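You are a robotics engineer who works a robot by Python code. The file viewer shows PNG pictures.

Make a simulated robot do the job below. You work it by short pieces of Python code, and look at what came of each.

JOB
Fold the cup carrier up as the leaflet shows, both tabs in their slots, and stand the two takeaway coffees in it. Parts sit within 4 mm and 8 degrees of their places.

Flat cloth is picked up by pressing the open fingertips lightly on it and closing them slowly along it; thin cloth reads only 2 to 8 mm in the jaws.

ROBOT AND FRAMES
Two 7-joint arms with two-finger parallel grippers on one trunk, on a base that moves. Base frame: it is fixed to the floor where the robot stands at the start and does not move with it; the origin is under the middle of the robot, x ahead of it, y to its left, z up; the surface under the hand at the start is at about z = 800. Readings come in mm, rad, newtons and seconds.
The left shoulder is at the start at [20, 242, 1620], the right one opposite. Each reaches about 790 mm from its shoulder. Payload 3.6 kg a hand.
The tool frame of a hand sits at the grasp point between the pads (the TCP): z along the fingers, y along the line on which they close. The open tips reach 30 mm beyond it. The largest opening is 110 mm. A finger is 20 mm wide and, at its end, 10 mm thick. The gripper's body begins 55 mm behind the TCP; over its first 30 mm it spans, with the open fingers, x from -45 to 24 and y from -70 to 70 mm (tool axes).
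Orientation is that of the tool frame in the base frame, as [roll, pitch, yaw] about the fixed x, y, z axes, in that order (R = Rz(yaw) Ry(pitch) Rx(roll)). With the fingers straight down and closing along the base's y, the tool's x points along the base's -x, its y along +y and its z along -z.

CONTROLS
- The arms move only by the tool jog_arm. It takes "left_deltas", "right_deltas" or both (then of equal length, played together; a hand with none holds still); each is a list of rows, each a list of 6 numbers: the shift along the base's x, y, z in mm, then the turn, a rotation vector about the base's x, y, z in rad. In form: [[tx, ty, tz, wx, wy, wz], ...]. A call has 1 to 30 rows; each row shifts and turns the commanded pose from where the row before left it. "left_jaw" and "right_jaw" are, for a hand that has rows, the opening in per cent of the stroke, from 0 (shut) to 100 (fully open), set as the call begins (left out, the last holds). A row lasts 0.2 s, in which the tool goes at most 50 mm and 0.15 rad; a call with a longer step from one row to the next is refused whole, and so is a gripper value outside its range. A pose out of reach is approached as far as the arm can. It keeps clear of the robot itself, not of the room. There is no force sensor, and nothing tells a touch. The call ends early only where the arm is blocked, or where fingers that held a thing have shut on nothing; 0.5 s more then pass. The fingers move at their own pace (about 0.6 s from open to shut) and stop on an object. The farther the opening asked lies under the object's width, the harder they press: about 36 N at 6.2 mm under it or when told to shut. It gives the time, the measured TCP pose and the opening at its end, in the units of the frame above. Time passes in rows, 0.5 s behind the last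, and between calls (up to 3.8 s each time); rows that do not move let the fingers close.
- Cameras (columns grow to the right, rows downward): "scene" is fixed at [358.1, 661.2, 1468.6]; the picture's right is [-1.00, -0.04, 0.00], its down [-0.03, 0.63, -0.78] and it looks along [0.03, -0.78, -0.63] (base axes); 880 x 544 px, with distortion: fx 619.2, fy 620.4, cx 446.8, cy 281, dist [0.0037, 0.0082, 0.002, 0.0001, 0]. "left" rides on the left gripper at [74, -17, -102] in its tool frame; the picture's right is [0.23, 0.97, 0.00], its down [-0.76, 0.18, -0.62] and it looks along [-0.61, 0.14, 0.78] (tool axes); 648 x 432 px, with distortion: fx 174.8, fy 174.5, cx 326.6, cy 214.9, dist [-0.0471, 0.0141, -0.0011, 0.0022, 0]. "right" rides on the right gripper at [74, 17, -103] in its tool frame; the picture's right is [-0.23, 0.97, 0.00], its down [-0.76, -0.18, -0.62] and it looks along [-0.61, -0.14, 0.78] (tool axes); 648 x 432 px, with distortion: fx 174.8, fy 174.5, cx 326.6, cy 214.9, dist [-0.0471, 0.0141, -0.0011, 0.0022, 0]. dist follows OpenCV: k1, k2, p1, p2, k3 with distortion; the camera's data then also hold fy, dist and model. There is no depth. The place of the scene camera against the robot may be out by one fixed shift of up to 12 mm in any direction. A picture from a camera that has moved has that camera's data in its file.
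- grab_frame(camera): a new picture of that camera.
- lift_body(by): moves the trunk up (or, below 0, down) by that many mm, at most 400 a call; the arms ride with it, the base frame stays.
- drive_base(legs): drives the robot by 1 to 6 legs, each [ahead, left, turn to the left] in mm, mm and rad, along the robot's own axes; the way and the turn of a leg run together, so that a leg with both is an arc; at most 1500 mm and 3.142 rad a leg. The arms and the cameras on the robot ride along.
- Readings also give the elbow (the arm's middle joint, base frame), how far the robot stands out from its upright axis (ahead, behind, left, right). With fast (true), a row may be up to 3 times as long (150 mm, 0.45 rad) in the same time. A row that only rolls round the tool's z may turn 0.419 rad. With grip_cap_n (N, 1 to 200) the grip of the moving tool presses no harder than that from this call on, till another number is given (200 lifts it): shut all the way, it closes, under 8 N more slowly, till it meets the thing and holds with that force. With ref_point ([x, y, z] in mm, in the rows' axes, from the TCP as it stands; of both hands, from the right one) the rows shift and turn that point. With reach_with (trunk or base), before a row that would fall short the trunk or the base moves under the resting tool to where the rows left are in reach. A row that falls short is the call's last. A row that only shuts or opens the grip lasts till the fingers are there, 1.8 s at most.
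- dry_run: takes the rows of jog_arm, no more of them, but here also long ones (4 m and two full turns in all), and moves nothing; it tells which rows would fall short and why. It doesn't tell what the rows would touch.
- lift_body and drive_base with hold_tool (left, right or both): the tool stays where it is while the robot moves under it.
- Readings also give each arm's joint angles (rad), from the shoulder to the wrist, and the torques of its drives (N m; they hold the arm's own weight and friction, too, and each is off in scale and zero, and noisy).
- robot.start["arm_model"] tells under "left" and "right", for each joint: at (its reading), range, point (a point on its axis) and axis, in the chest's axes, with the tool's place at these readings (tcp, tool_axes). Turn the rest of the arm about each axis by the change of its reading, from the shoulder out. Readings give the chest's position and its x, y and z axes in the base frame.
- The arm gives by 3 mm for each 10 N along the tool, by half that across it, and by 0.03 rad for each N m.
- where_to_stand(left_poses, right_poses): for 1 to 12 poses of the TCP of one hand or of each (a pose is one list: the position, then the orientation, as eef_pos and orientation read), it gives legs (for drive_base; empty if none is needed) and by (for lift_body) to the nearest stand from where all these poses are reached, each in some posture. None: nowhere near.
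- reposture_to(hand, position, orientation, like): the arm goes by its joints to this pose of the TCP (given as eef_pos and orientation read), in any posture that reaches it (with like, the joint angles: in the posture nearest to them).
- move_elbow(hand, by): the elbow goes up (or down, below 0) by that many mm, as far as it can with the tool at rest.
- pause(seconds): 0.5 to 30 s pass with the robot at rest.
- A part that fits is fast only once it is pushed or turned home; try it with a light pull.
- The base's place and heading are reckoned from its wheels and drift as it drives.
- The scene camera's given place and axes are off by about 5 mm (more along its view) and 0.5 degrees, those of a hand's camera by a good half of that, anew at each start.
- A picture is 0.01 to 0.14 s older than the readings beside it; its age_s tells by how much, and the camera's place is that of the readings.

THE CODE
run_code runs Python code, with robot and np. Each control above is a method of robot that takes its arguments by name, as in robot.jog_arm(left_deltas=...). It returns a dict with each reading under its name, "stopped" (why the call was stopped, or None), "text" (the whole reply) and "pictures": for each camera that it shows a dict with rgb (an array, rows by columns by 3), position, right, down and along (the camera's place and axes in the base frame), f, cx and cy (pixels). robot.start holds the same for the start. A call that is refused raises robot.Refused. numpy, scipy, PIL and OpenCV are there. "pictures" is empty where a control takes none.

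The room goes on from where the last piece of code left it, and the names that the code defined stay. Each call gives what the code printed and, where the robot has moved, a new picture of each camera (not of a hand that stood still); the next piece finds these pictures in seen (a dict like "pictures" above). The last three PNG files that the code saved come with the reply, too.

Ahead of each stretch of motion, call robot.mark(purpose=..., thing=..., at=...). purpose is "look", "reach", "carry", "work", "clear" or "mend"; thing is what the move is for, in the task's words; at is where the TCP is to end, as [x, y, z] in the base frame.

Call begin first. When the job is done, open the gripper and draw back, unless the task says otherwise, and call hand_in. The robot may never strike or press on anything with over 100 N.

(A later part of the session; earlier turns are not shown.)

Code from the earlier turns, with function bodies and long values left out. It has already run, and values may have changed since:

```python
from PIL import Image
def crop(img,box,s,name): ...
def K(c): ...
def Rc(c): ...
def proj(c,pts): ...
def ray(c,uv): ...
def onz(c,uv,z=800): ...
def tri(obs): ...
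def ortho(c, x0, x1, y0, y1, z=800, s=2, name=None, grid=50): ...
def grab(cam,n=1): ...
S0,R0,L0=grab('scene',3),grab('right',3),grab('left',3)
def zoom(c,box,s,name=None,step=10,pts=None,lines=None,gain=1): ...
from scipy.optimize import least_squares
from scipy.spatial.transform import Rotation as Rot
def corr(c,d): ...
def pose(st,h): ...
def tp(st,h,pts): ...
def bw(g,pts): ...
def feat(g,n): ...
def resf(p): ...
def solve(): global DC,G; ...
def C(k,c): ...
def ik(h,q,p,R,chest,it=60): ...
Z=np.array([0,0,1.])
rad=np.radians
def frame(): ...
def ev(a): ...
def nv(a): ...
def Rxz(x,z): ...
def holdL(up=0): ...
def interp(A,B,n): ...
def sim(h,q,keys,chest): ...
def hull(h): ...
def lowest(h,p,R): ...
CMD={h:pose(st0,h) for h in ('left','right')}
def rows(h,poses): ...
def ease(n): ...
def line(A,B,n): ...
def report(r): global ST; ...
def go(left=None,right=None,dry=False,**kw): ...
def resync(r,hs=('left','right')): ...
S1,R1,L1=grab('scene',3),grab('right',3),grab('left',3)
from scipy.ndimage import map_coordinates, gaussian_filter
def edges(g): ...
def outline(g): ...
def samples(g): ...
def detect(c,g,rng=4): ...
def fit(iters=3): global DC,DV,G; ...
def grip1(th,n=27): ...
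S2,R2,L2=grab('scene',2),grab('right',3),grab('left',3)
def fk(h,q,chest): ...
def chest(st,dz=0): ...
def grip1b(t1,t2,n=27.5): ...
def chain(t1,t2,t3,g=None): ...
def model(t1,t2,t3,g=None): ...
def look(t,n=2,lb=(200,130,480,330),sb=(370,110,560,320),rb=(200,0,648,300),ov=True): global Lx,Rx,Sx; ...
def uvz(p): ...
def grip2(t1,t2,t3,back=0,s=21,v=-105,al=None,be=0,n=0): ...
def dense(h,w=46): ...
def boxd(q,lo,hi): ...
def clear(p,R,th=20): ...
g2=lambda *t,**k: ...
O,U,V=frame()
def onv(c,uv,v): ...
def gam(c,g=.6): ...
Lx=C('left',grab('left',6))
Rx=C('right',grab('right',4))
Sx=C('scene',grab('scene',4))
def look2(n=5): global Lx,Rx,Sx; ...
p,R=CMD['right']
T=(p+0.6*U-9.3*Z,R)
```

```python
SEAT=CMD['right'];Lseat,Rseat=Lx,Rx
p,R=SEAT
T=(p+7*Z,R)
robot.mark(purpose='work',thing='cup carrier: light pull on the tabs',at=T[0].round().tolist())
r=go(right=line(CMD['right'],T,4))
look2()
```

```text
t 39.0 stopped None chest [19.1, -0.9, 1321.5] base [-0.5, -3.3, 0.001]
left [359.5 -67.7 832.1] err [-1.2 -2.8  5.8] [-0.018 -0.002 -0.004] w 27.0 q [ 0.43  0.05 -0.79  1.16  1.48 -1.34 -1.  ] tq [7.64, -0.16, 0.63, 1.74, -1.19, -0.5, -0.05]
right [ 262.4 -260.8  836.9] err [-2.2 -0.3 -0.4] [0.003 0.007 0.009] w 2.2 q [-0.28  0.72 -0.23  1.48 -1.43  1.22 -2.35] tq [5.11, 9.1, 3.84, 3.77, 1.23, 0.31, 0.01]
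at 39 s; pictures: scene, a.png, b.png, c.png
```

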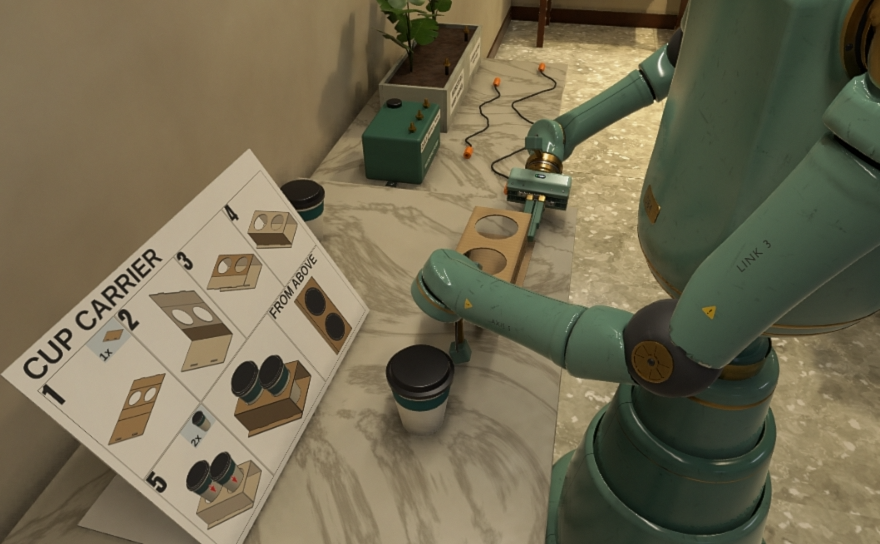

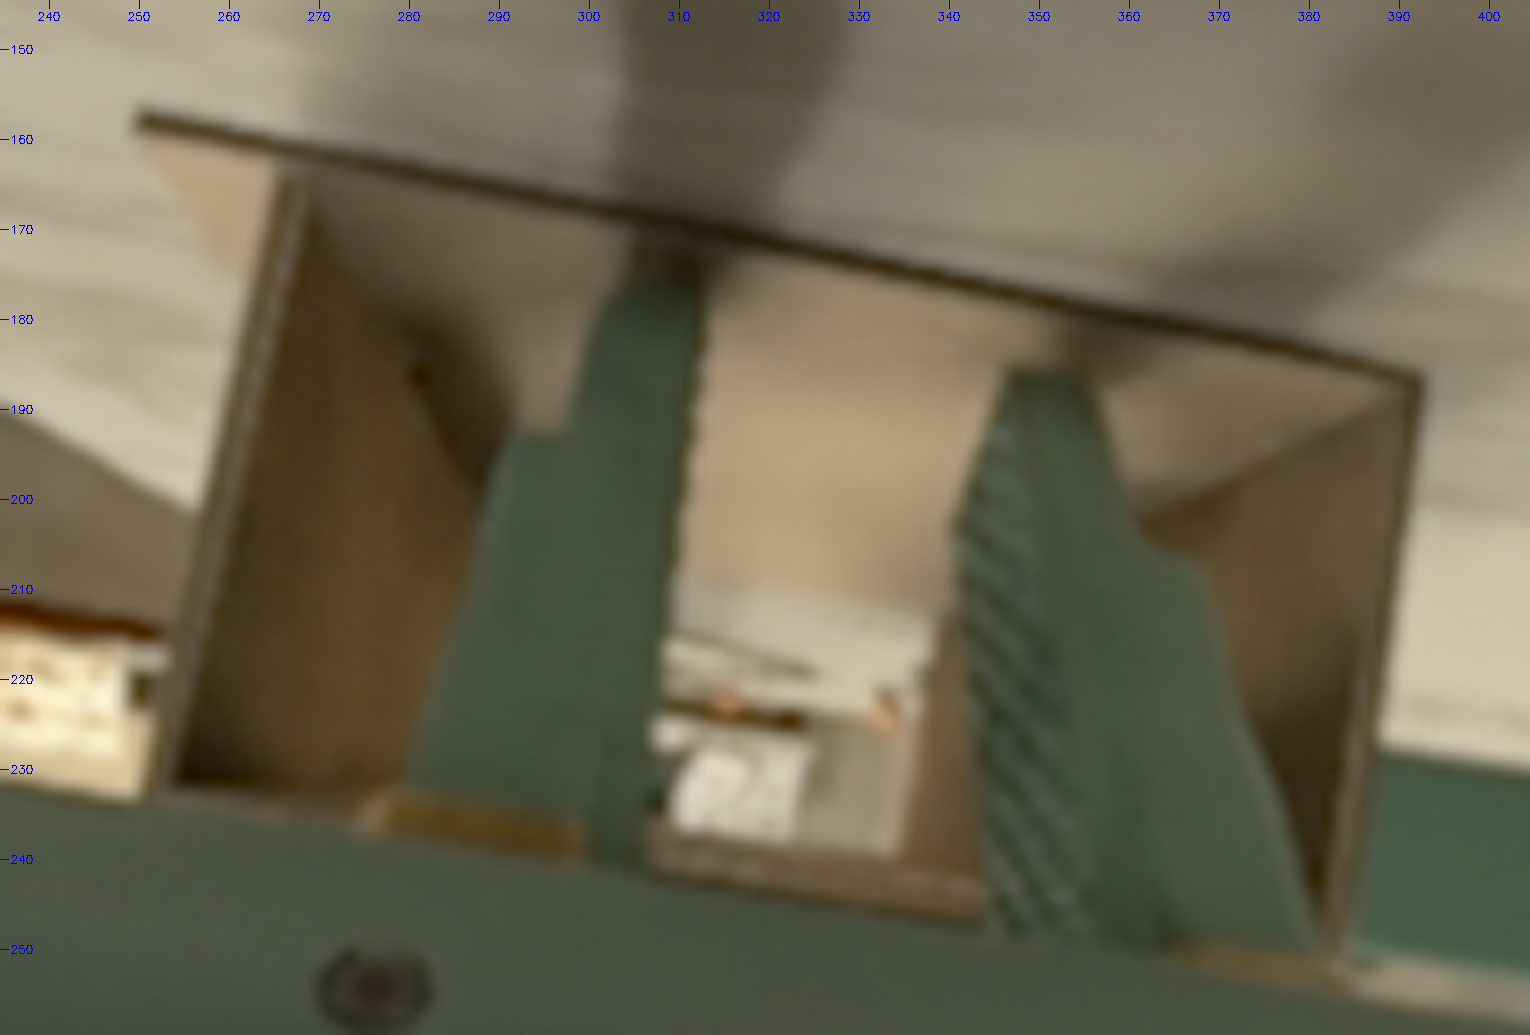

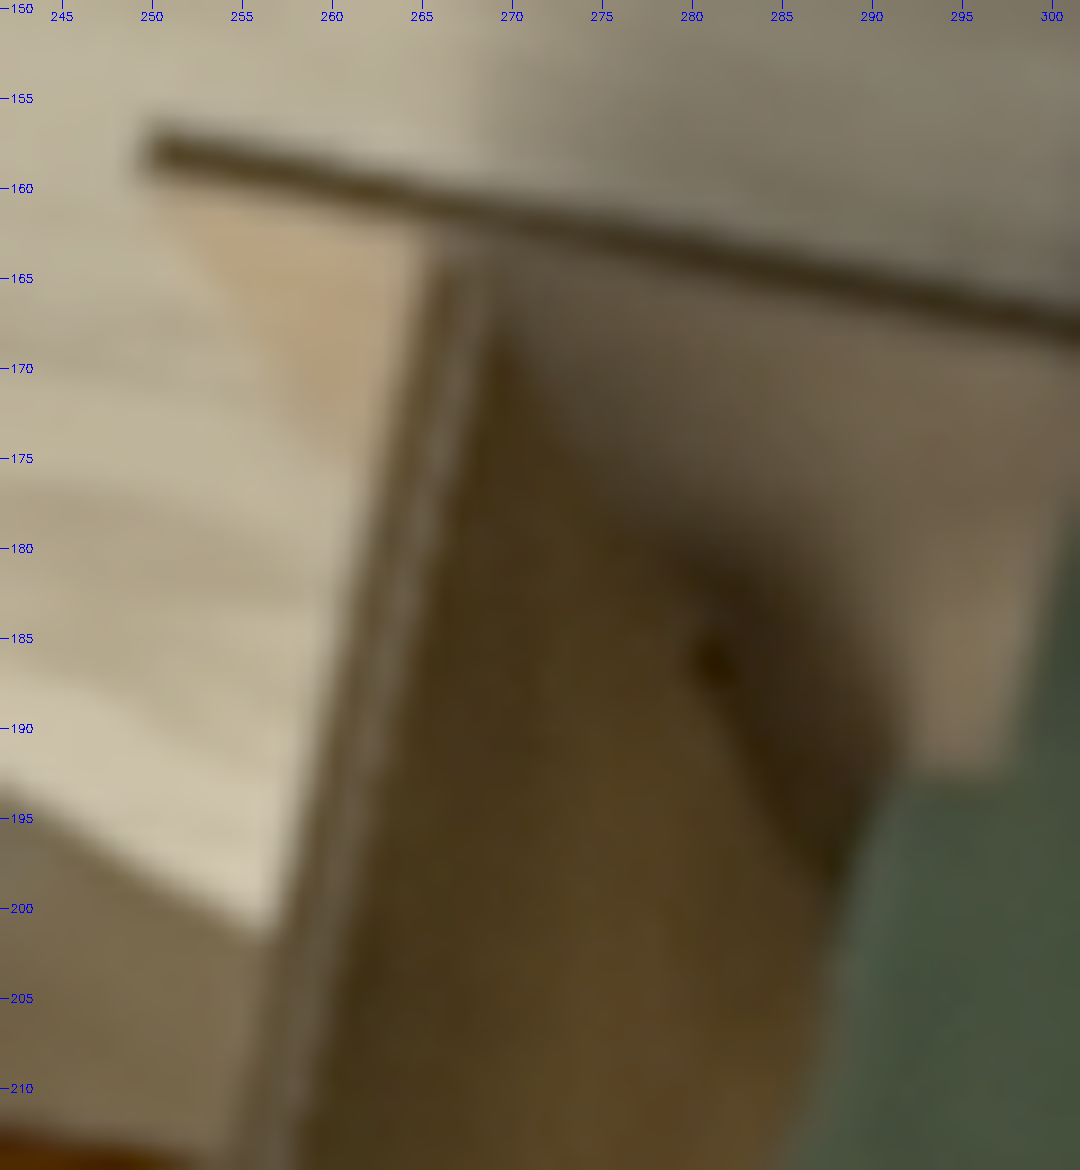

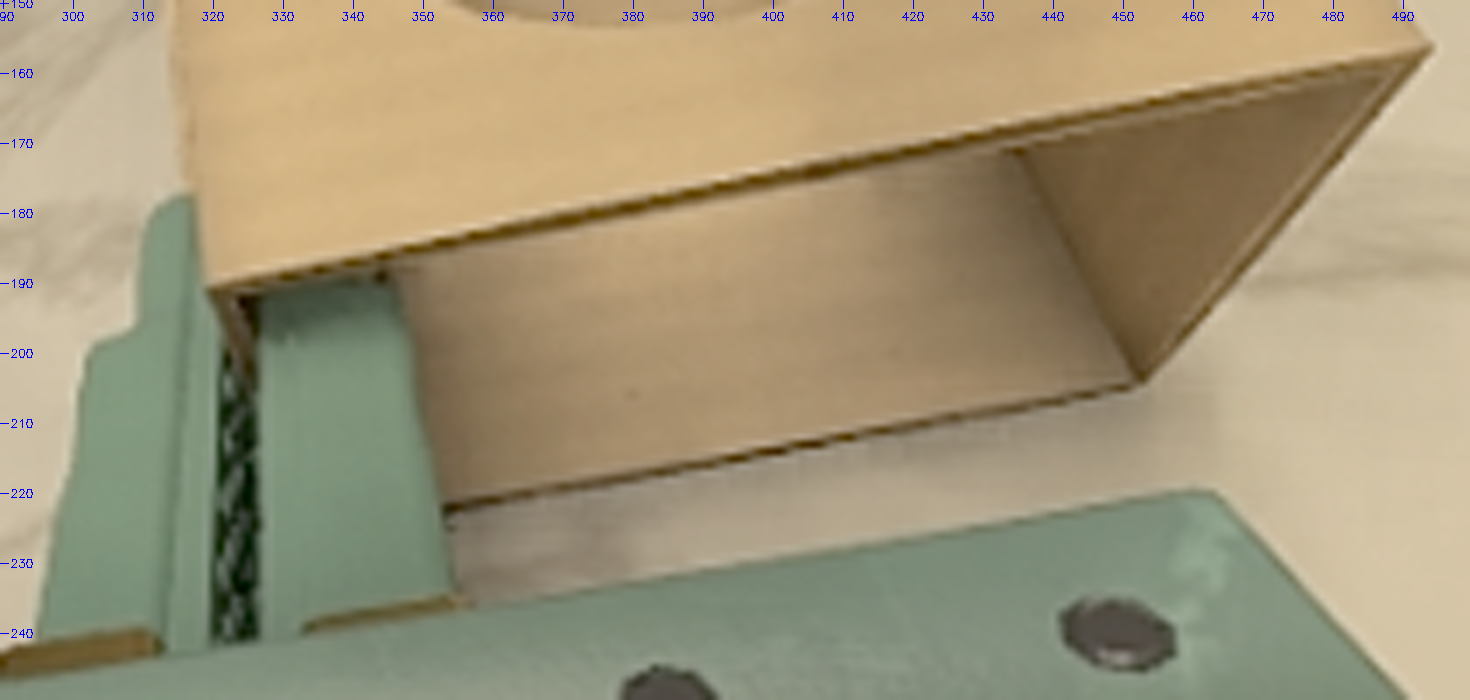

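```python
def shift(a,b,box):
    x0,y0,x1,y1=box
    A=a['rgb'].astype(np.float32).mean(2);B=b['rgb'].astype(np.float32).mean(2)
    yy,xx=np.mgrid[y0:y1,x0:x1]
    f=lambda d:(map_coordinates(B,[yy+d[1],xx+d[0]],order=3)*d[2]-A[y0:y1,x0:x1]).ravel()
    return least_squares(f,[0,0,1.],diff_step=None).x.round(2)
for n,b in [('c1 right',(440,195,462,212)),('c2 right',(482,148,500,165)),('c3',(312,183,330,197)),('table',(500,120,600,220))]:print(n,shift(Rseat,Rx,b))
for im in (Lseat,Lx):
    a=im['rgb'].astype(float);print((a[204:218,316:330,2]).mean(1).round())
for n,b in [('corner',(245,152,256,163)),('c1',(384,180,397,195)),('plug',(312,218,338,230))]:print(n,shift(Lseat,Lx,b))
Image.fromarray(np.vstack([zoom(gam(c),(300,195,350,225),16) for c in (Lseat,Lx)])).save('a.png')
```

```text
c1 right [0.   0.   0.99]
c2 right [0.   0.   0.98]
c3 [-0.01 -0.01  0.99]
table [0.   0.   0.99]
[ 76.  77.  77.  77.  78.  80.  86.  96. 104. 109. 112. 114. 111. 103.]
[ 77.  77.  78.  78.  79.  81.  87.  97. 105. 110. 114. 115. 112. 104.]
corner [0.   0.   1.01]
c1 [0.   0.   0.97]
plug [0. 0. 1.]
at 39 s; pictures: a.png
```

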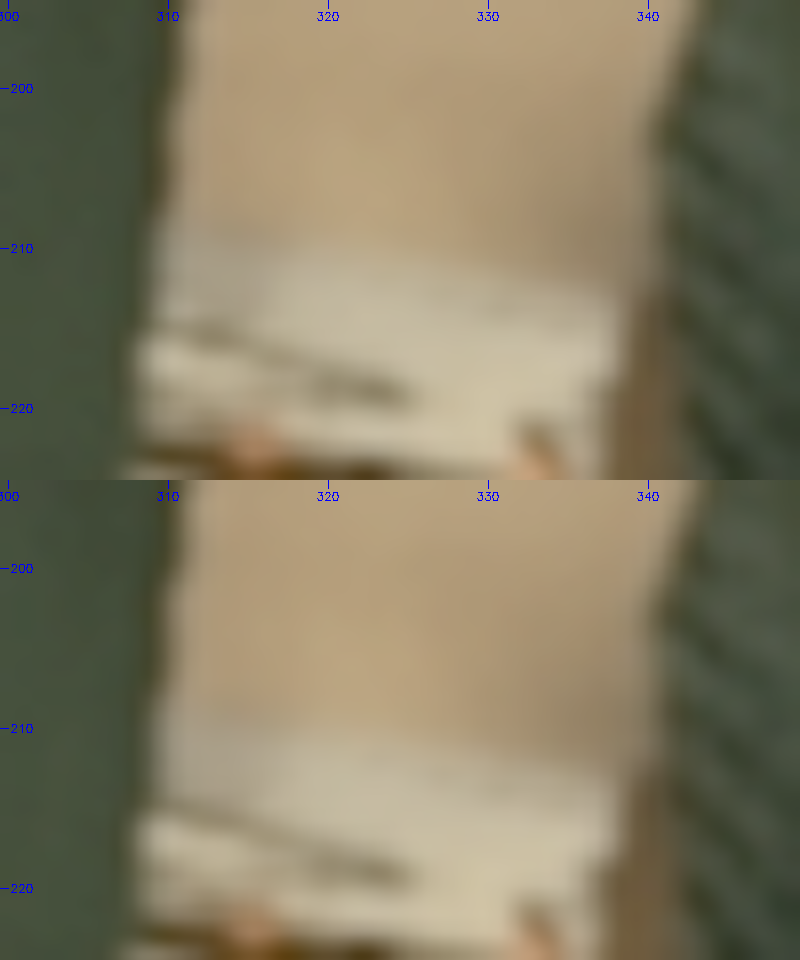

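```python
def shift(a,b,box):
    x0,y0,x1,y1=box
    A=a['rgb'].astype(float).mean(2);B=b['rgb'].astype(float).mean(2)
    yy,xx=np.mgrid[y0:y1,x0:x1]
    f=lambda d:(map_coordinates(B,[yy+d[1],xx+d[0]],order=3)*d[2]-A[y0:y1,x0:x1]).ravel()
    return least_squares(f,[0.01,0.01,1.]).x.round(2)
def cmp():
    for n,b in [('c1 right',(440,195,462,212)),('c2 right',(482,148,500,165)),('c3',(312,183,330,197)),('table',(500,120,600,220))]:print(n,shift(Rseat,Rx,b))
    print((Lx['rgb'].astype(float)[204:218,316:330,2]).mean(1).round())
cmp()
p,R=CMD['right']
r=go(right=line(CMD['right'],(p+3*Z,R),3))
look2();cmp()
```

```text
c1 right [-0.2   0.11  1.  ]
c2 right [-0.24  0.26  0.99]
c3 [ 0.1  -0.1   0.99]
table [-0.5   0.03  0.99]
[ 77.  77.  78.  78.  79.  81.  87.  97. 105. 110. 114. 115. 112. 104.]
t 39.9 stopped None chest [19.2, -0.9, 1321.5] base [-0.6, -3.3, 0.001]
left [359.5 -67.7 832.2] err [-1.2 -2.8  5.9] [-0.018 -0.004 -0.002] w 27.0 q [ 0.43  0.05 -0.79  1.16  1.48 -1.34 -1.  ] tq [8.06, -0.54, 0.68, 1.44, -1.2, -0.59, -0.07]
right [ 263.1 -259.4  839.3] err [-1.5  1.1 -1. ] [-0.003  0.013  0.01 ] w 2.2 q [-0.29  0.72 -0.23  1.5  -1.44  1.22 -2.33] tq [4.91, 8.76, 4.08, 4.51, 1.51, 0.41, -0.09]
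c1 right [-0.51  0.54  0.99]
c2 right [-0.45  0.82  0.97]
c3 [ 0.18 -0.12  0.97]
table [-1.76  0.87  0.97]
[ 75.  76.  77.  77.  78.  79.  82.  89.  98. 106. 110. 111. 109. 102.]
at 40 s; pictures: scene, a.png, b.png, c.png
```

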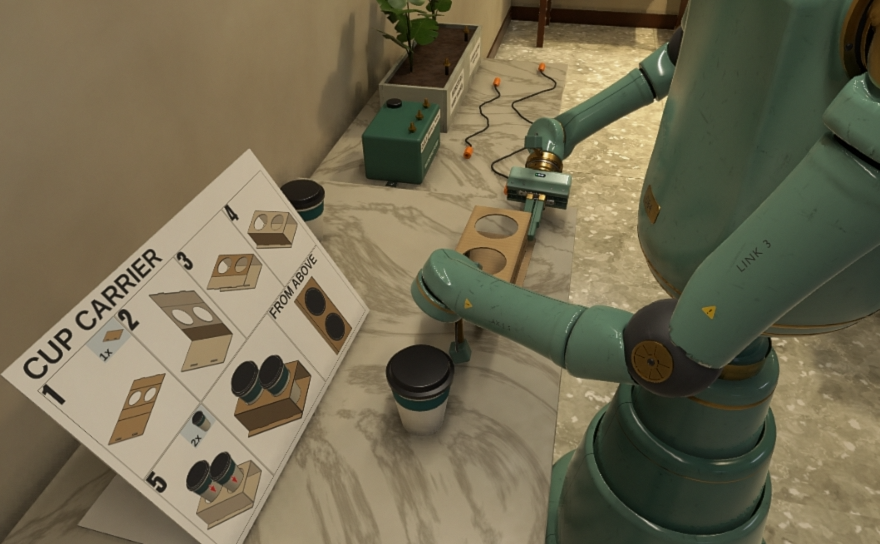

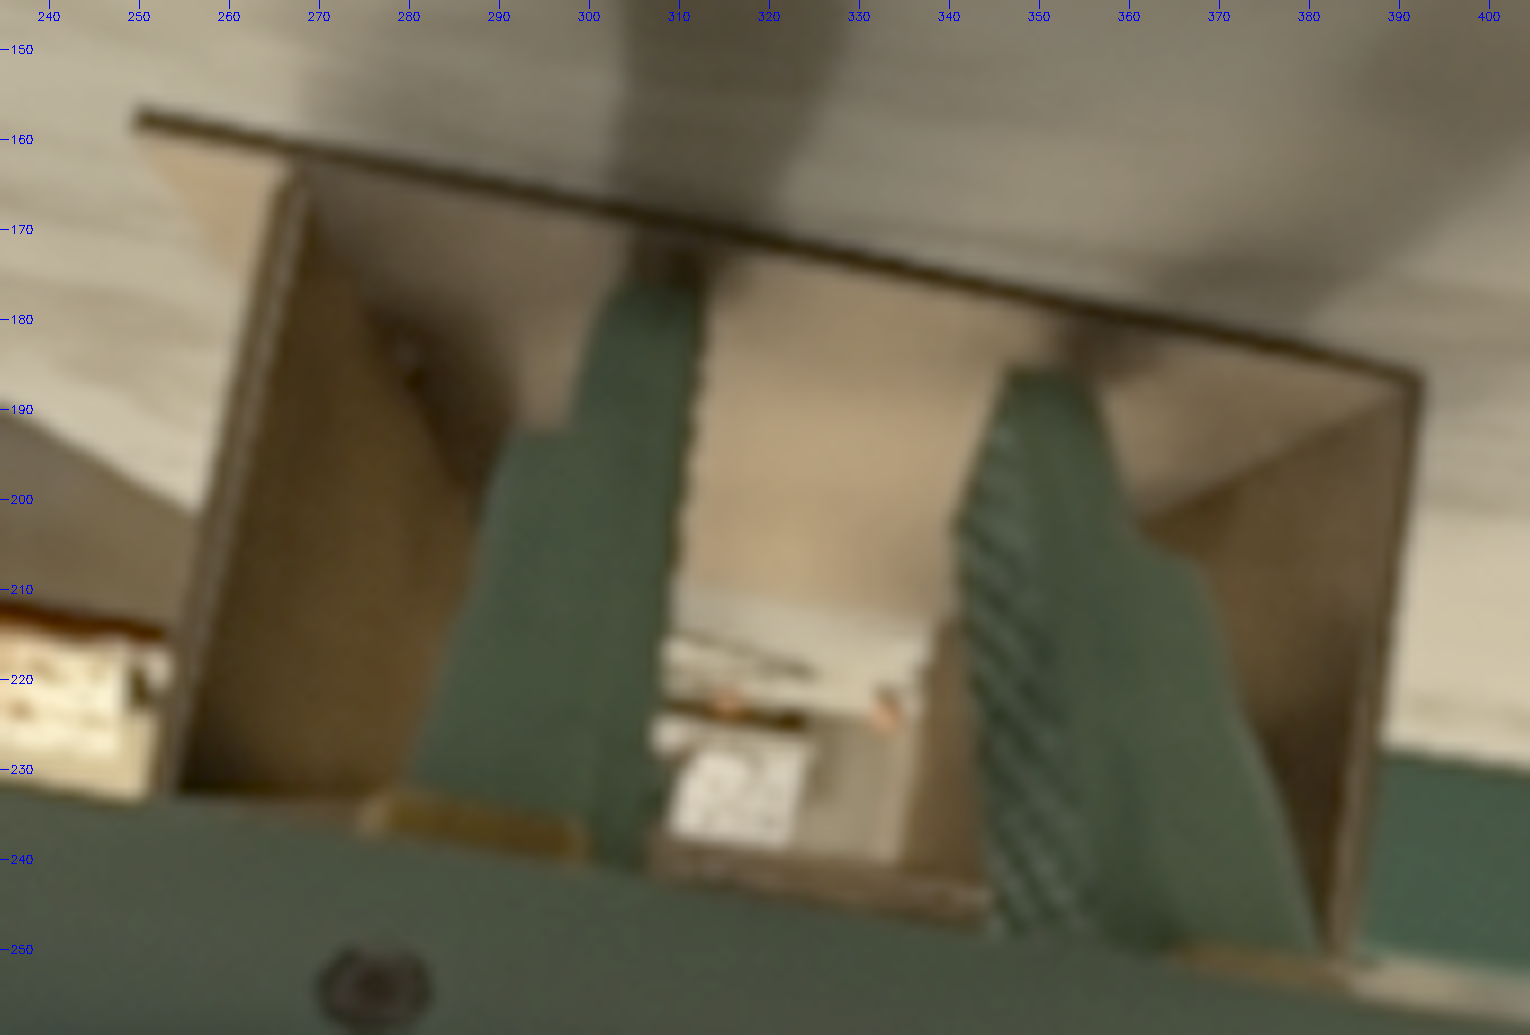

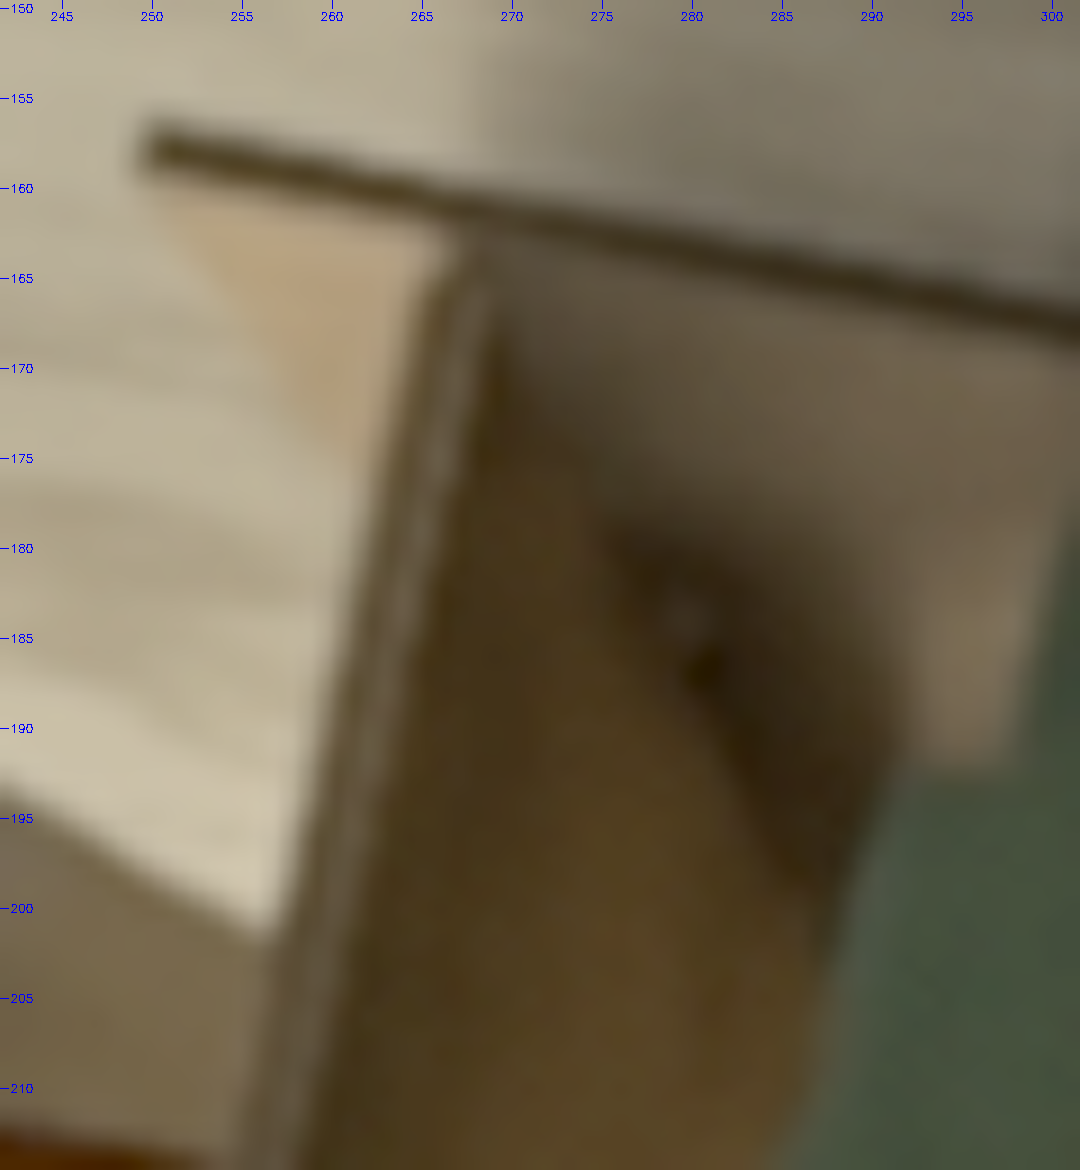

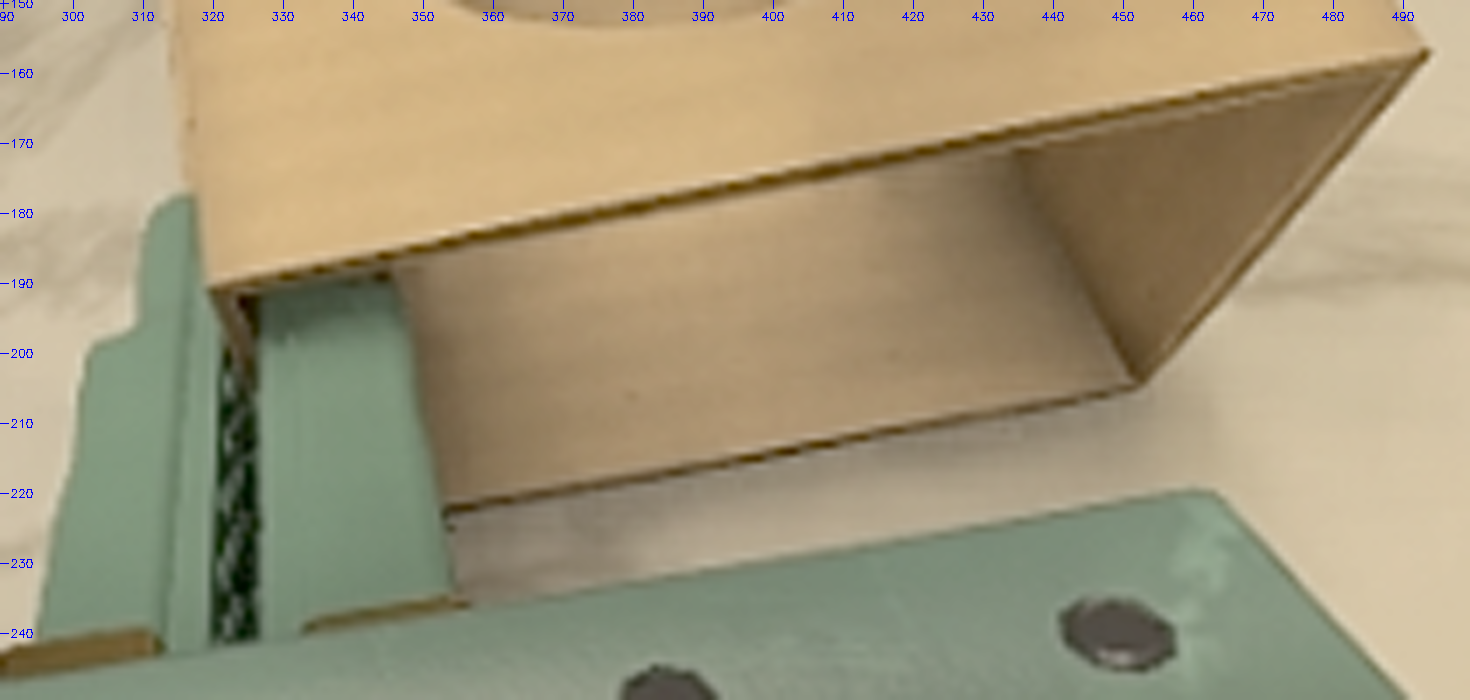

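```python
p,R=SEAT
robot.mark(purpose='work',thing='cup carrier: tabs pressed home',at=(p+Z).round().tolist())
r=go(right=line(CMD['right'],(p+1*Z,R),4))
A=(p+4*Z-1.5*U,R);B=(A[0]-48*R[:,2],R)
robot.mark(purpose='clear',thing='cup carrier',at=B[0].round().tolist())
r=go(right=[CMD['right'],A]+line(A,B,4),right_jaw=15)
look2()
zoom(gam(Rx),(250,0,540,240),5,'c.png')
```

```text
t 41.0 stopped None chest [18.0, 0.5, 1321.3] base [-0.7, -3.3, 0.001]
left [360.9 -67.3 830.9] err [ 0.2 -2.4  4.6] [-0.018 -0.005 -0.002] w 27.0 q [ 0.43  0.05 -0.79  1.16  1.47 -1.34 -1.01] tq [7.6, -0.89, 0.59, 2.26, -1.0, -0.52, 0.0]
right [ 262.5 -259.9  834.4] err [-2.1  0.6  3.1] [0.004 0.002 0.014] w 2.2 q [-0.28  0.71 -0.24  1.47 -1.43  1.23 -2.36] tq [4.13, 8.41, 2.84, 1.39, 0.01, -1.62, 0.2]
t 42.9 stopped None chest [17.7, 0.2, 1321.1] base [-0.6, -3.3, 0.001]
left [360.9 -65.9 831. ] err [ 0.2 -1.   4.7] [-0.018 -0.005  0.001] w 27.0 q [ 0.43  0.05 -0.79  1.17  1.48 -1.35 -1.  ] tq [7.29, -0.72, 0.64, 1.47, -1.2, -0.52, -0.06]
right [ 251.7 -302.7  853.7] err [ 0.1 -0.2 -0.1] [ 0.005 -0.    -0.007] w 17.3 q [-0.37  0.78 -0.13  1.49 -1.38  1.3  -2.42] tq [3.3, 10.41, 3.0, 3.43, 0.69, 0.74, -0.06]
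at 43 s; pictures: scene, right, a.png, b.png, c.png
```

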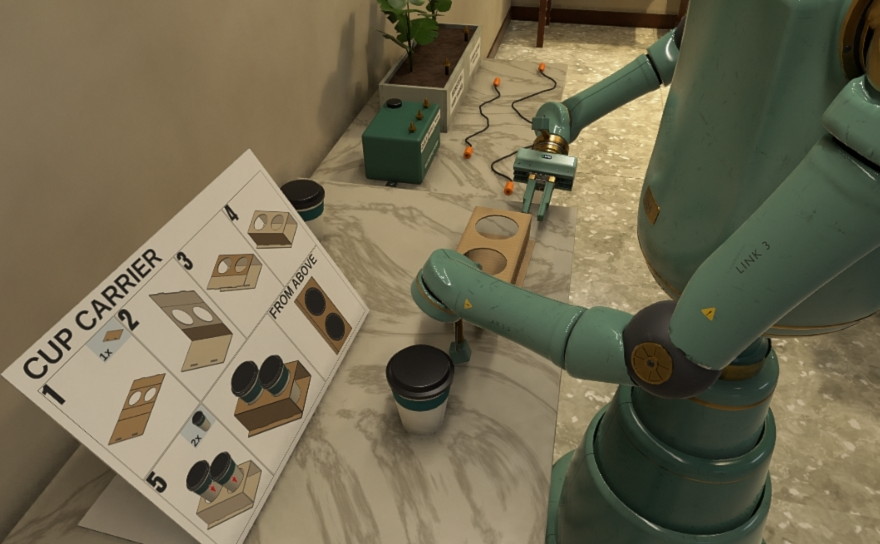

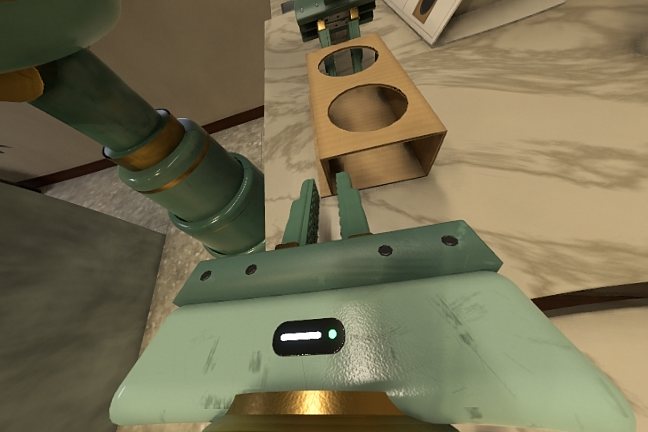

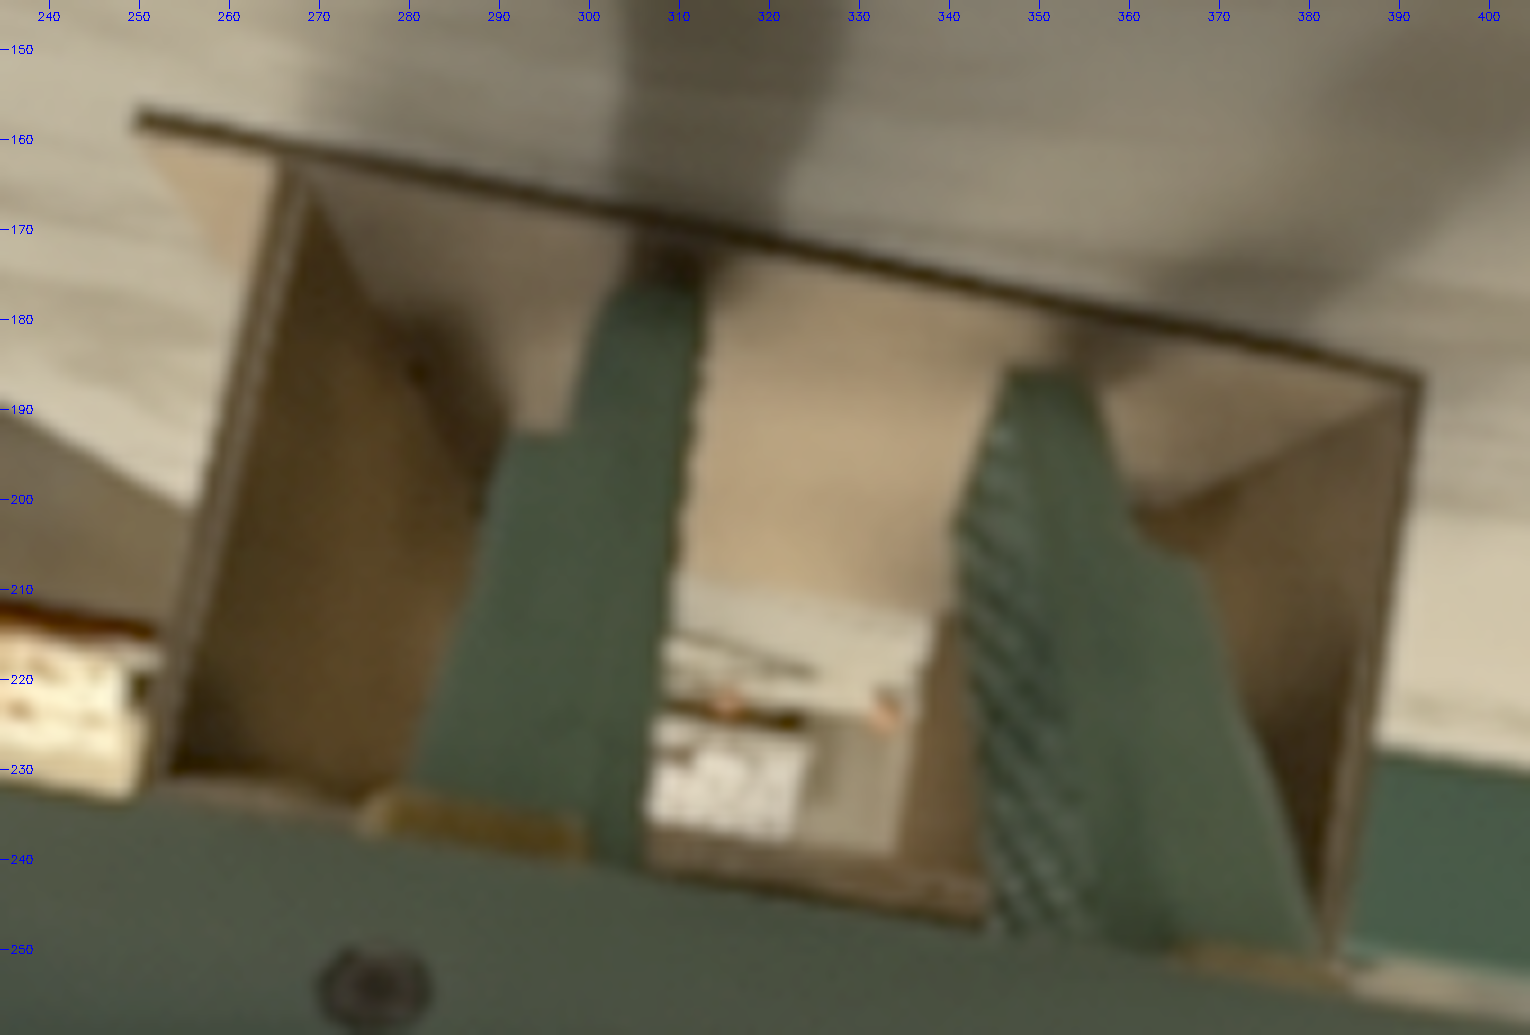

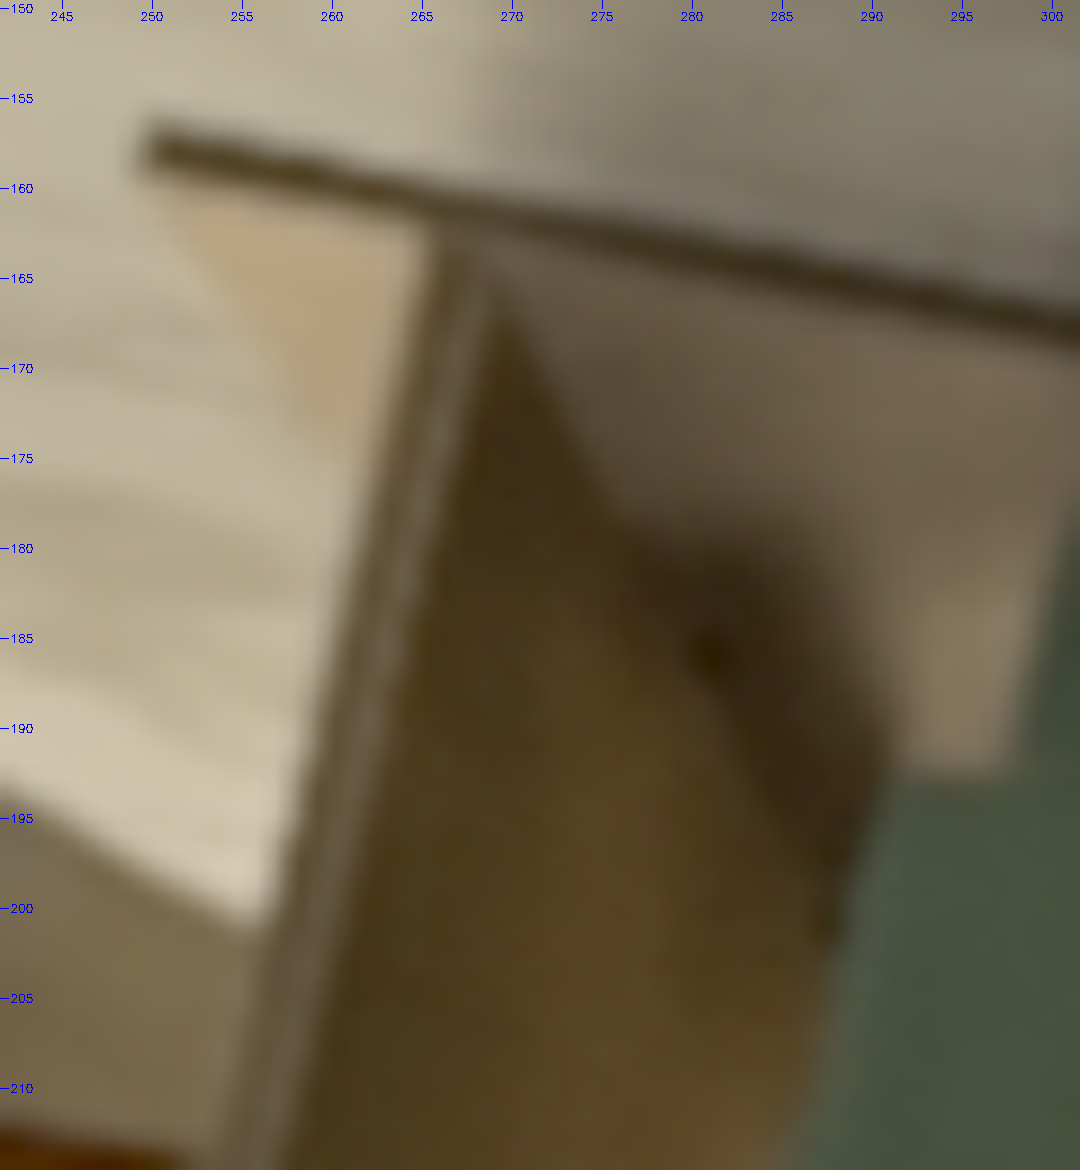

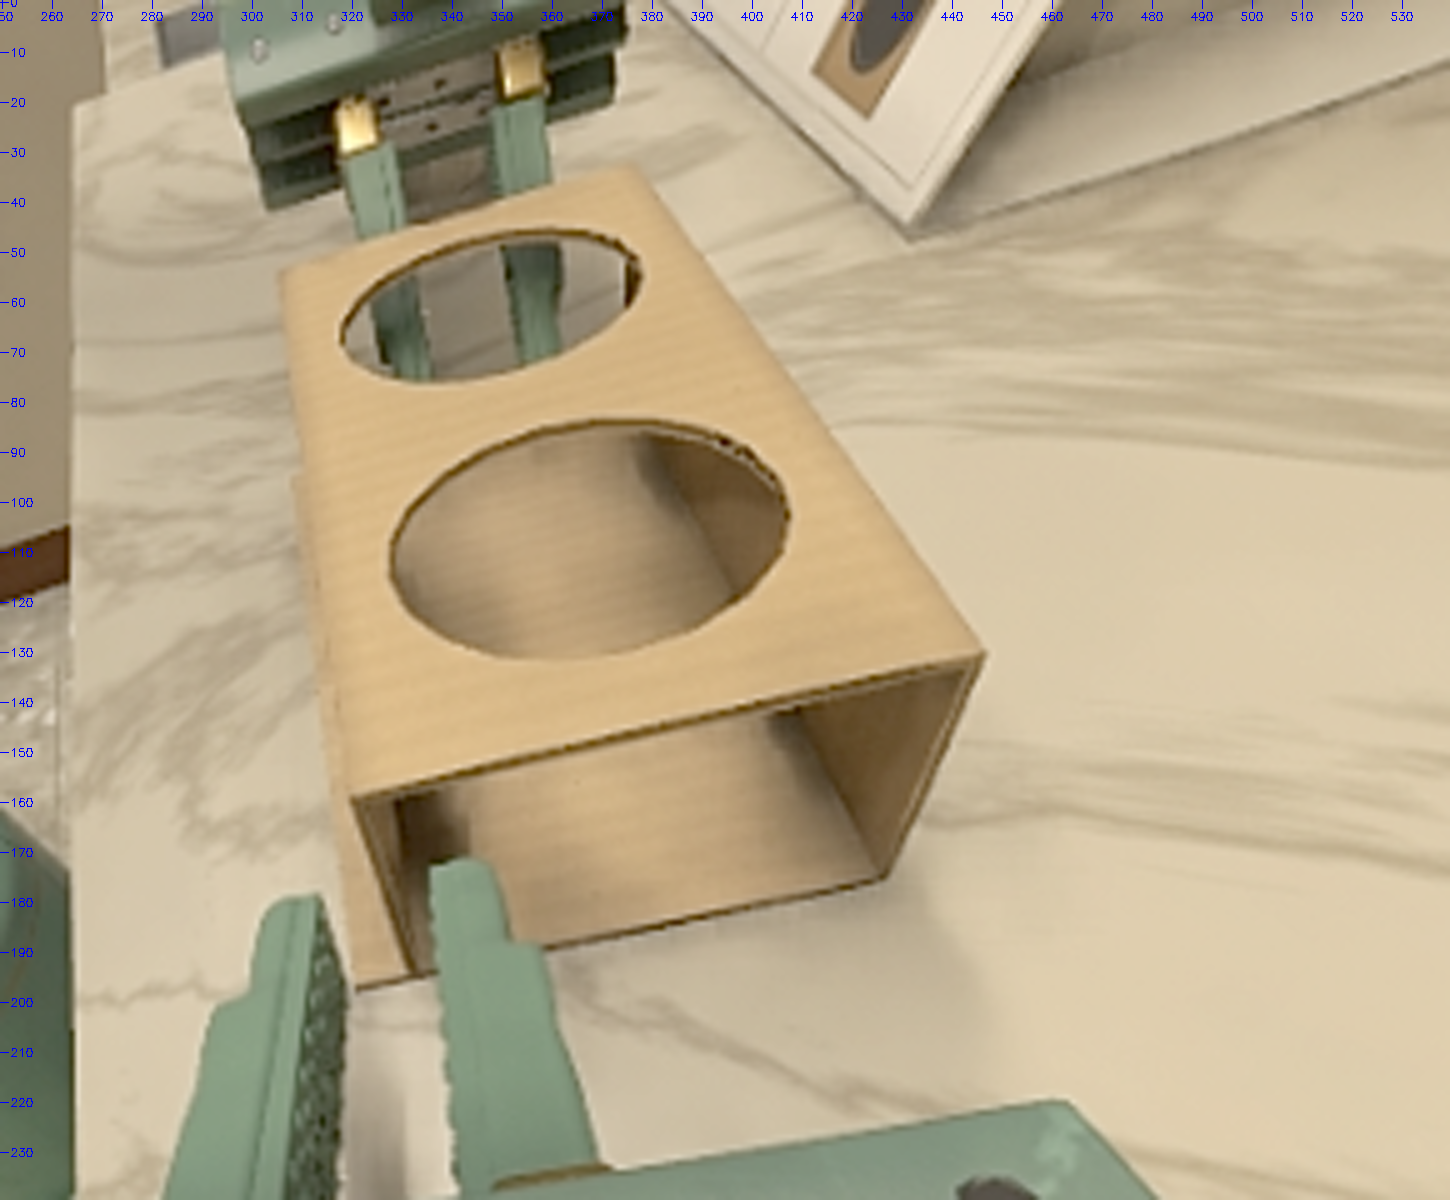

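```python
print('left end',onv(Lx,[(249.4,157.7),(267.2,161.2),(252,231.5),(391.5,187),(382.2,250)],104.7))
print('right end',onv(Rx,[(321,197.3),(332.5,194.5),(321,160),(445.3,131),(426.3,175)],-104.7))
l1=corr(L1,DC[1]+DV[4]);l2=C('left',L2);s0=corr(S0,DC[0]+DV[0]);l0=corr(L0,DC[1]+DV[2]);r0=corr(R0,DC[2]+DV[1])
PROF=[(26.5,0),(34.3,62),(37,83),(41,88.5),(41,93.5),(35.5,95),(34.5,101)]
def cupm(xy,z0=800):
    a=np.linspace(0,2*np.pi,25)
    return [np.c_[xy[0]+r*np.cos(a),xy[1]+r*np.sin(a),np.full(25,z0+z)] for r,z in PROF]
def silh(c,xy,r,z):
    a=np.linspace(0,2*np.pi,360);return proj(c,np.c_[xy[0]+r*np.cos(a),xy[1]+r*np.sin(a),np.full(360,z)])
print('A',tri([(s0,(419.5,365.3)),(l0,(354.8,153))]),'B',tri([(s0,(300,189.5)),(l0,(169.5,213.5))]),tri([(s0,(301.2,193.5)),(l1,(519,245))]))
CA=np.array([422.5,142.5]);CB=np.array([661,-249.])
ims=[zoom(gam(l1),(470,175,570,265),7,lines=cupm(CB)),zoom(gam(s0),(260,165,360,255),7,lines=cupm(CB))]
ims2=[zoom(gam(l2),(470,225,570,315),7,lines=cupm(CB)),zoom(gam(l0),(130,160,230,250),7,lines=cupm(CB))]
Image.fromarray(np.vstack([np.hstack(ims),np.hstack(ims2)])).save('a.png')
ims=[zoom(gam(s0),(375,338,465,442),6,lines=cupm(CA)),zoom(gam(l0),(315,100,395,204),6,lines=cupm(CA)),zoom(gam(r0),(480,75,590,179),6,lines=cupm(CA))]
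Image.fromarray(np.hstack(ims)).save('b.png')
```

```text
left end [[-111.5  104.7   -2.4]
 [ -98.6  104.7   -2.5]
 [ -99.   104.7   50. ]
 [   0.9  104.7   -2.9]
 [  -0.5  104.7   48.7]]
right end [[-108.3 -104.7   -2.8]
 [ -95.  -104.7   -1.6]
 [ -96.5 -104.7   52.1]
 [   2.2 -104.7   55.6]
 [   4.2 -104.7    2.2]]
A (array([422.5, 143.6, 900.5]), array([1.9, 1.9])) B (array([ 660.3, -247.1,  903. ]), array([1.6, 1.6])) (array([ 662.7, -247.4,  892.9]), array([3.6, 3.6]))
at 43 s; pictures: a.png, b.png
```

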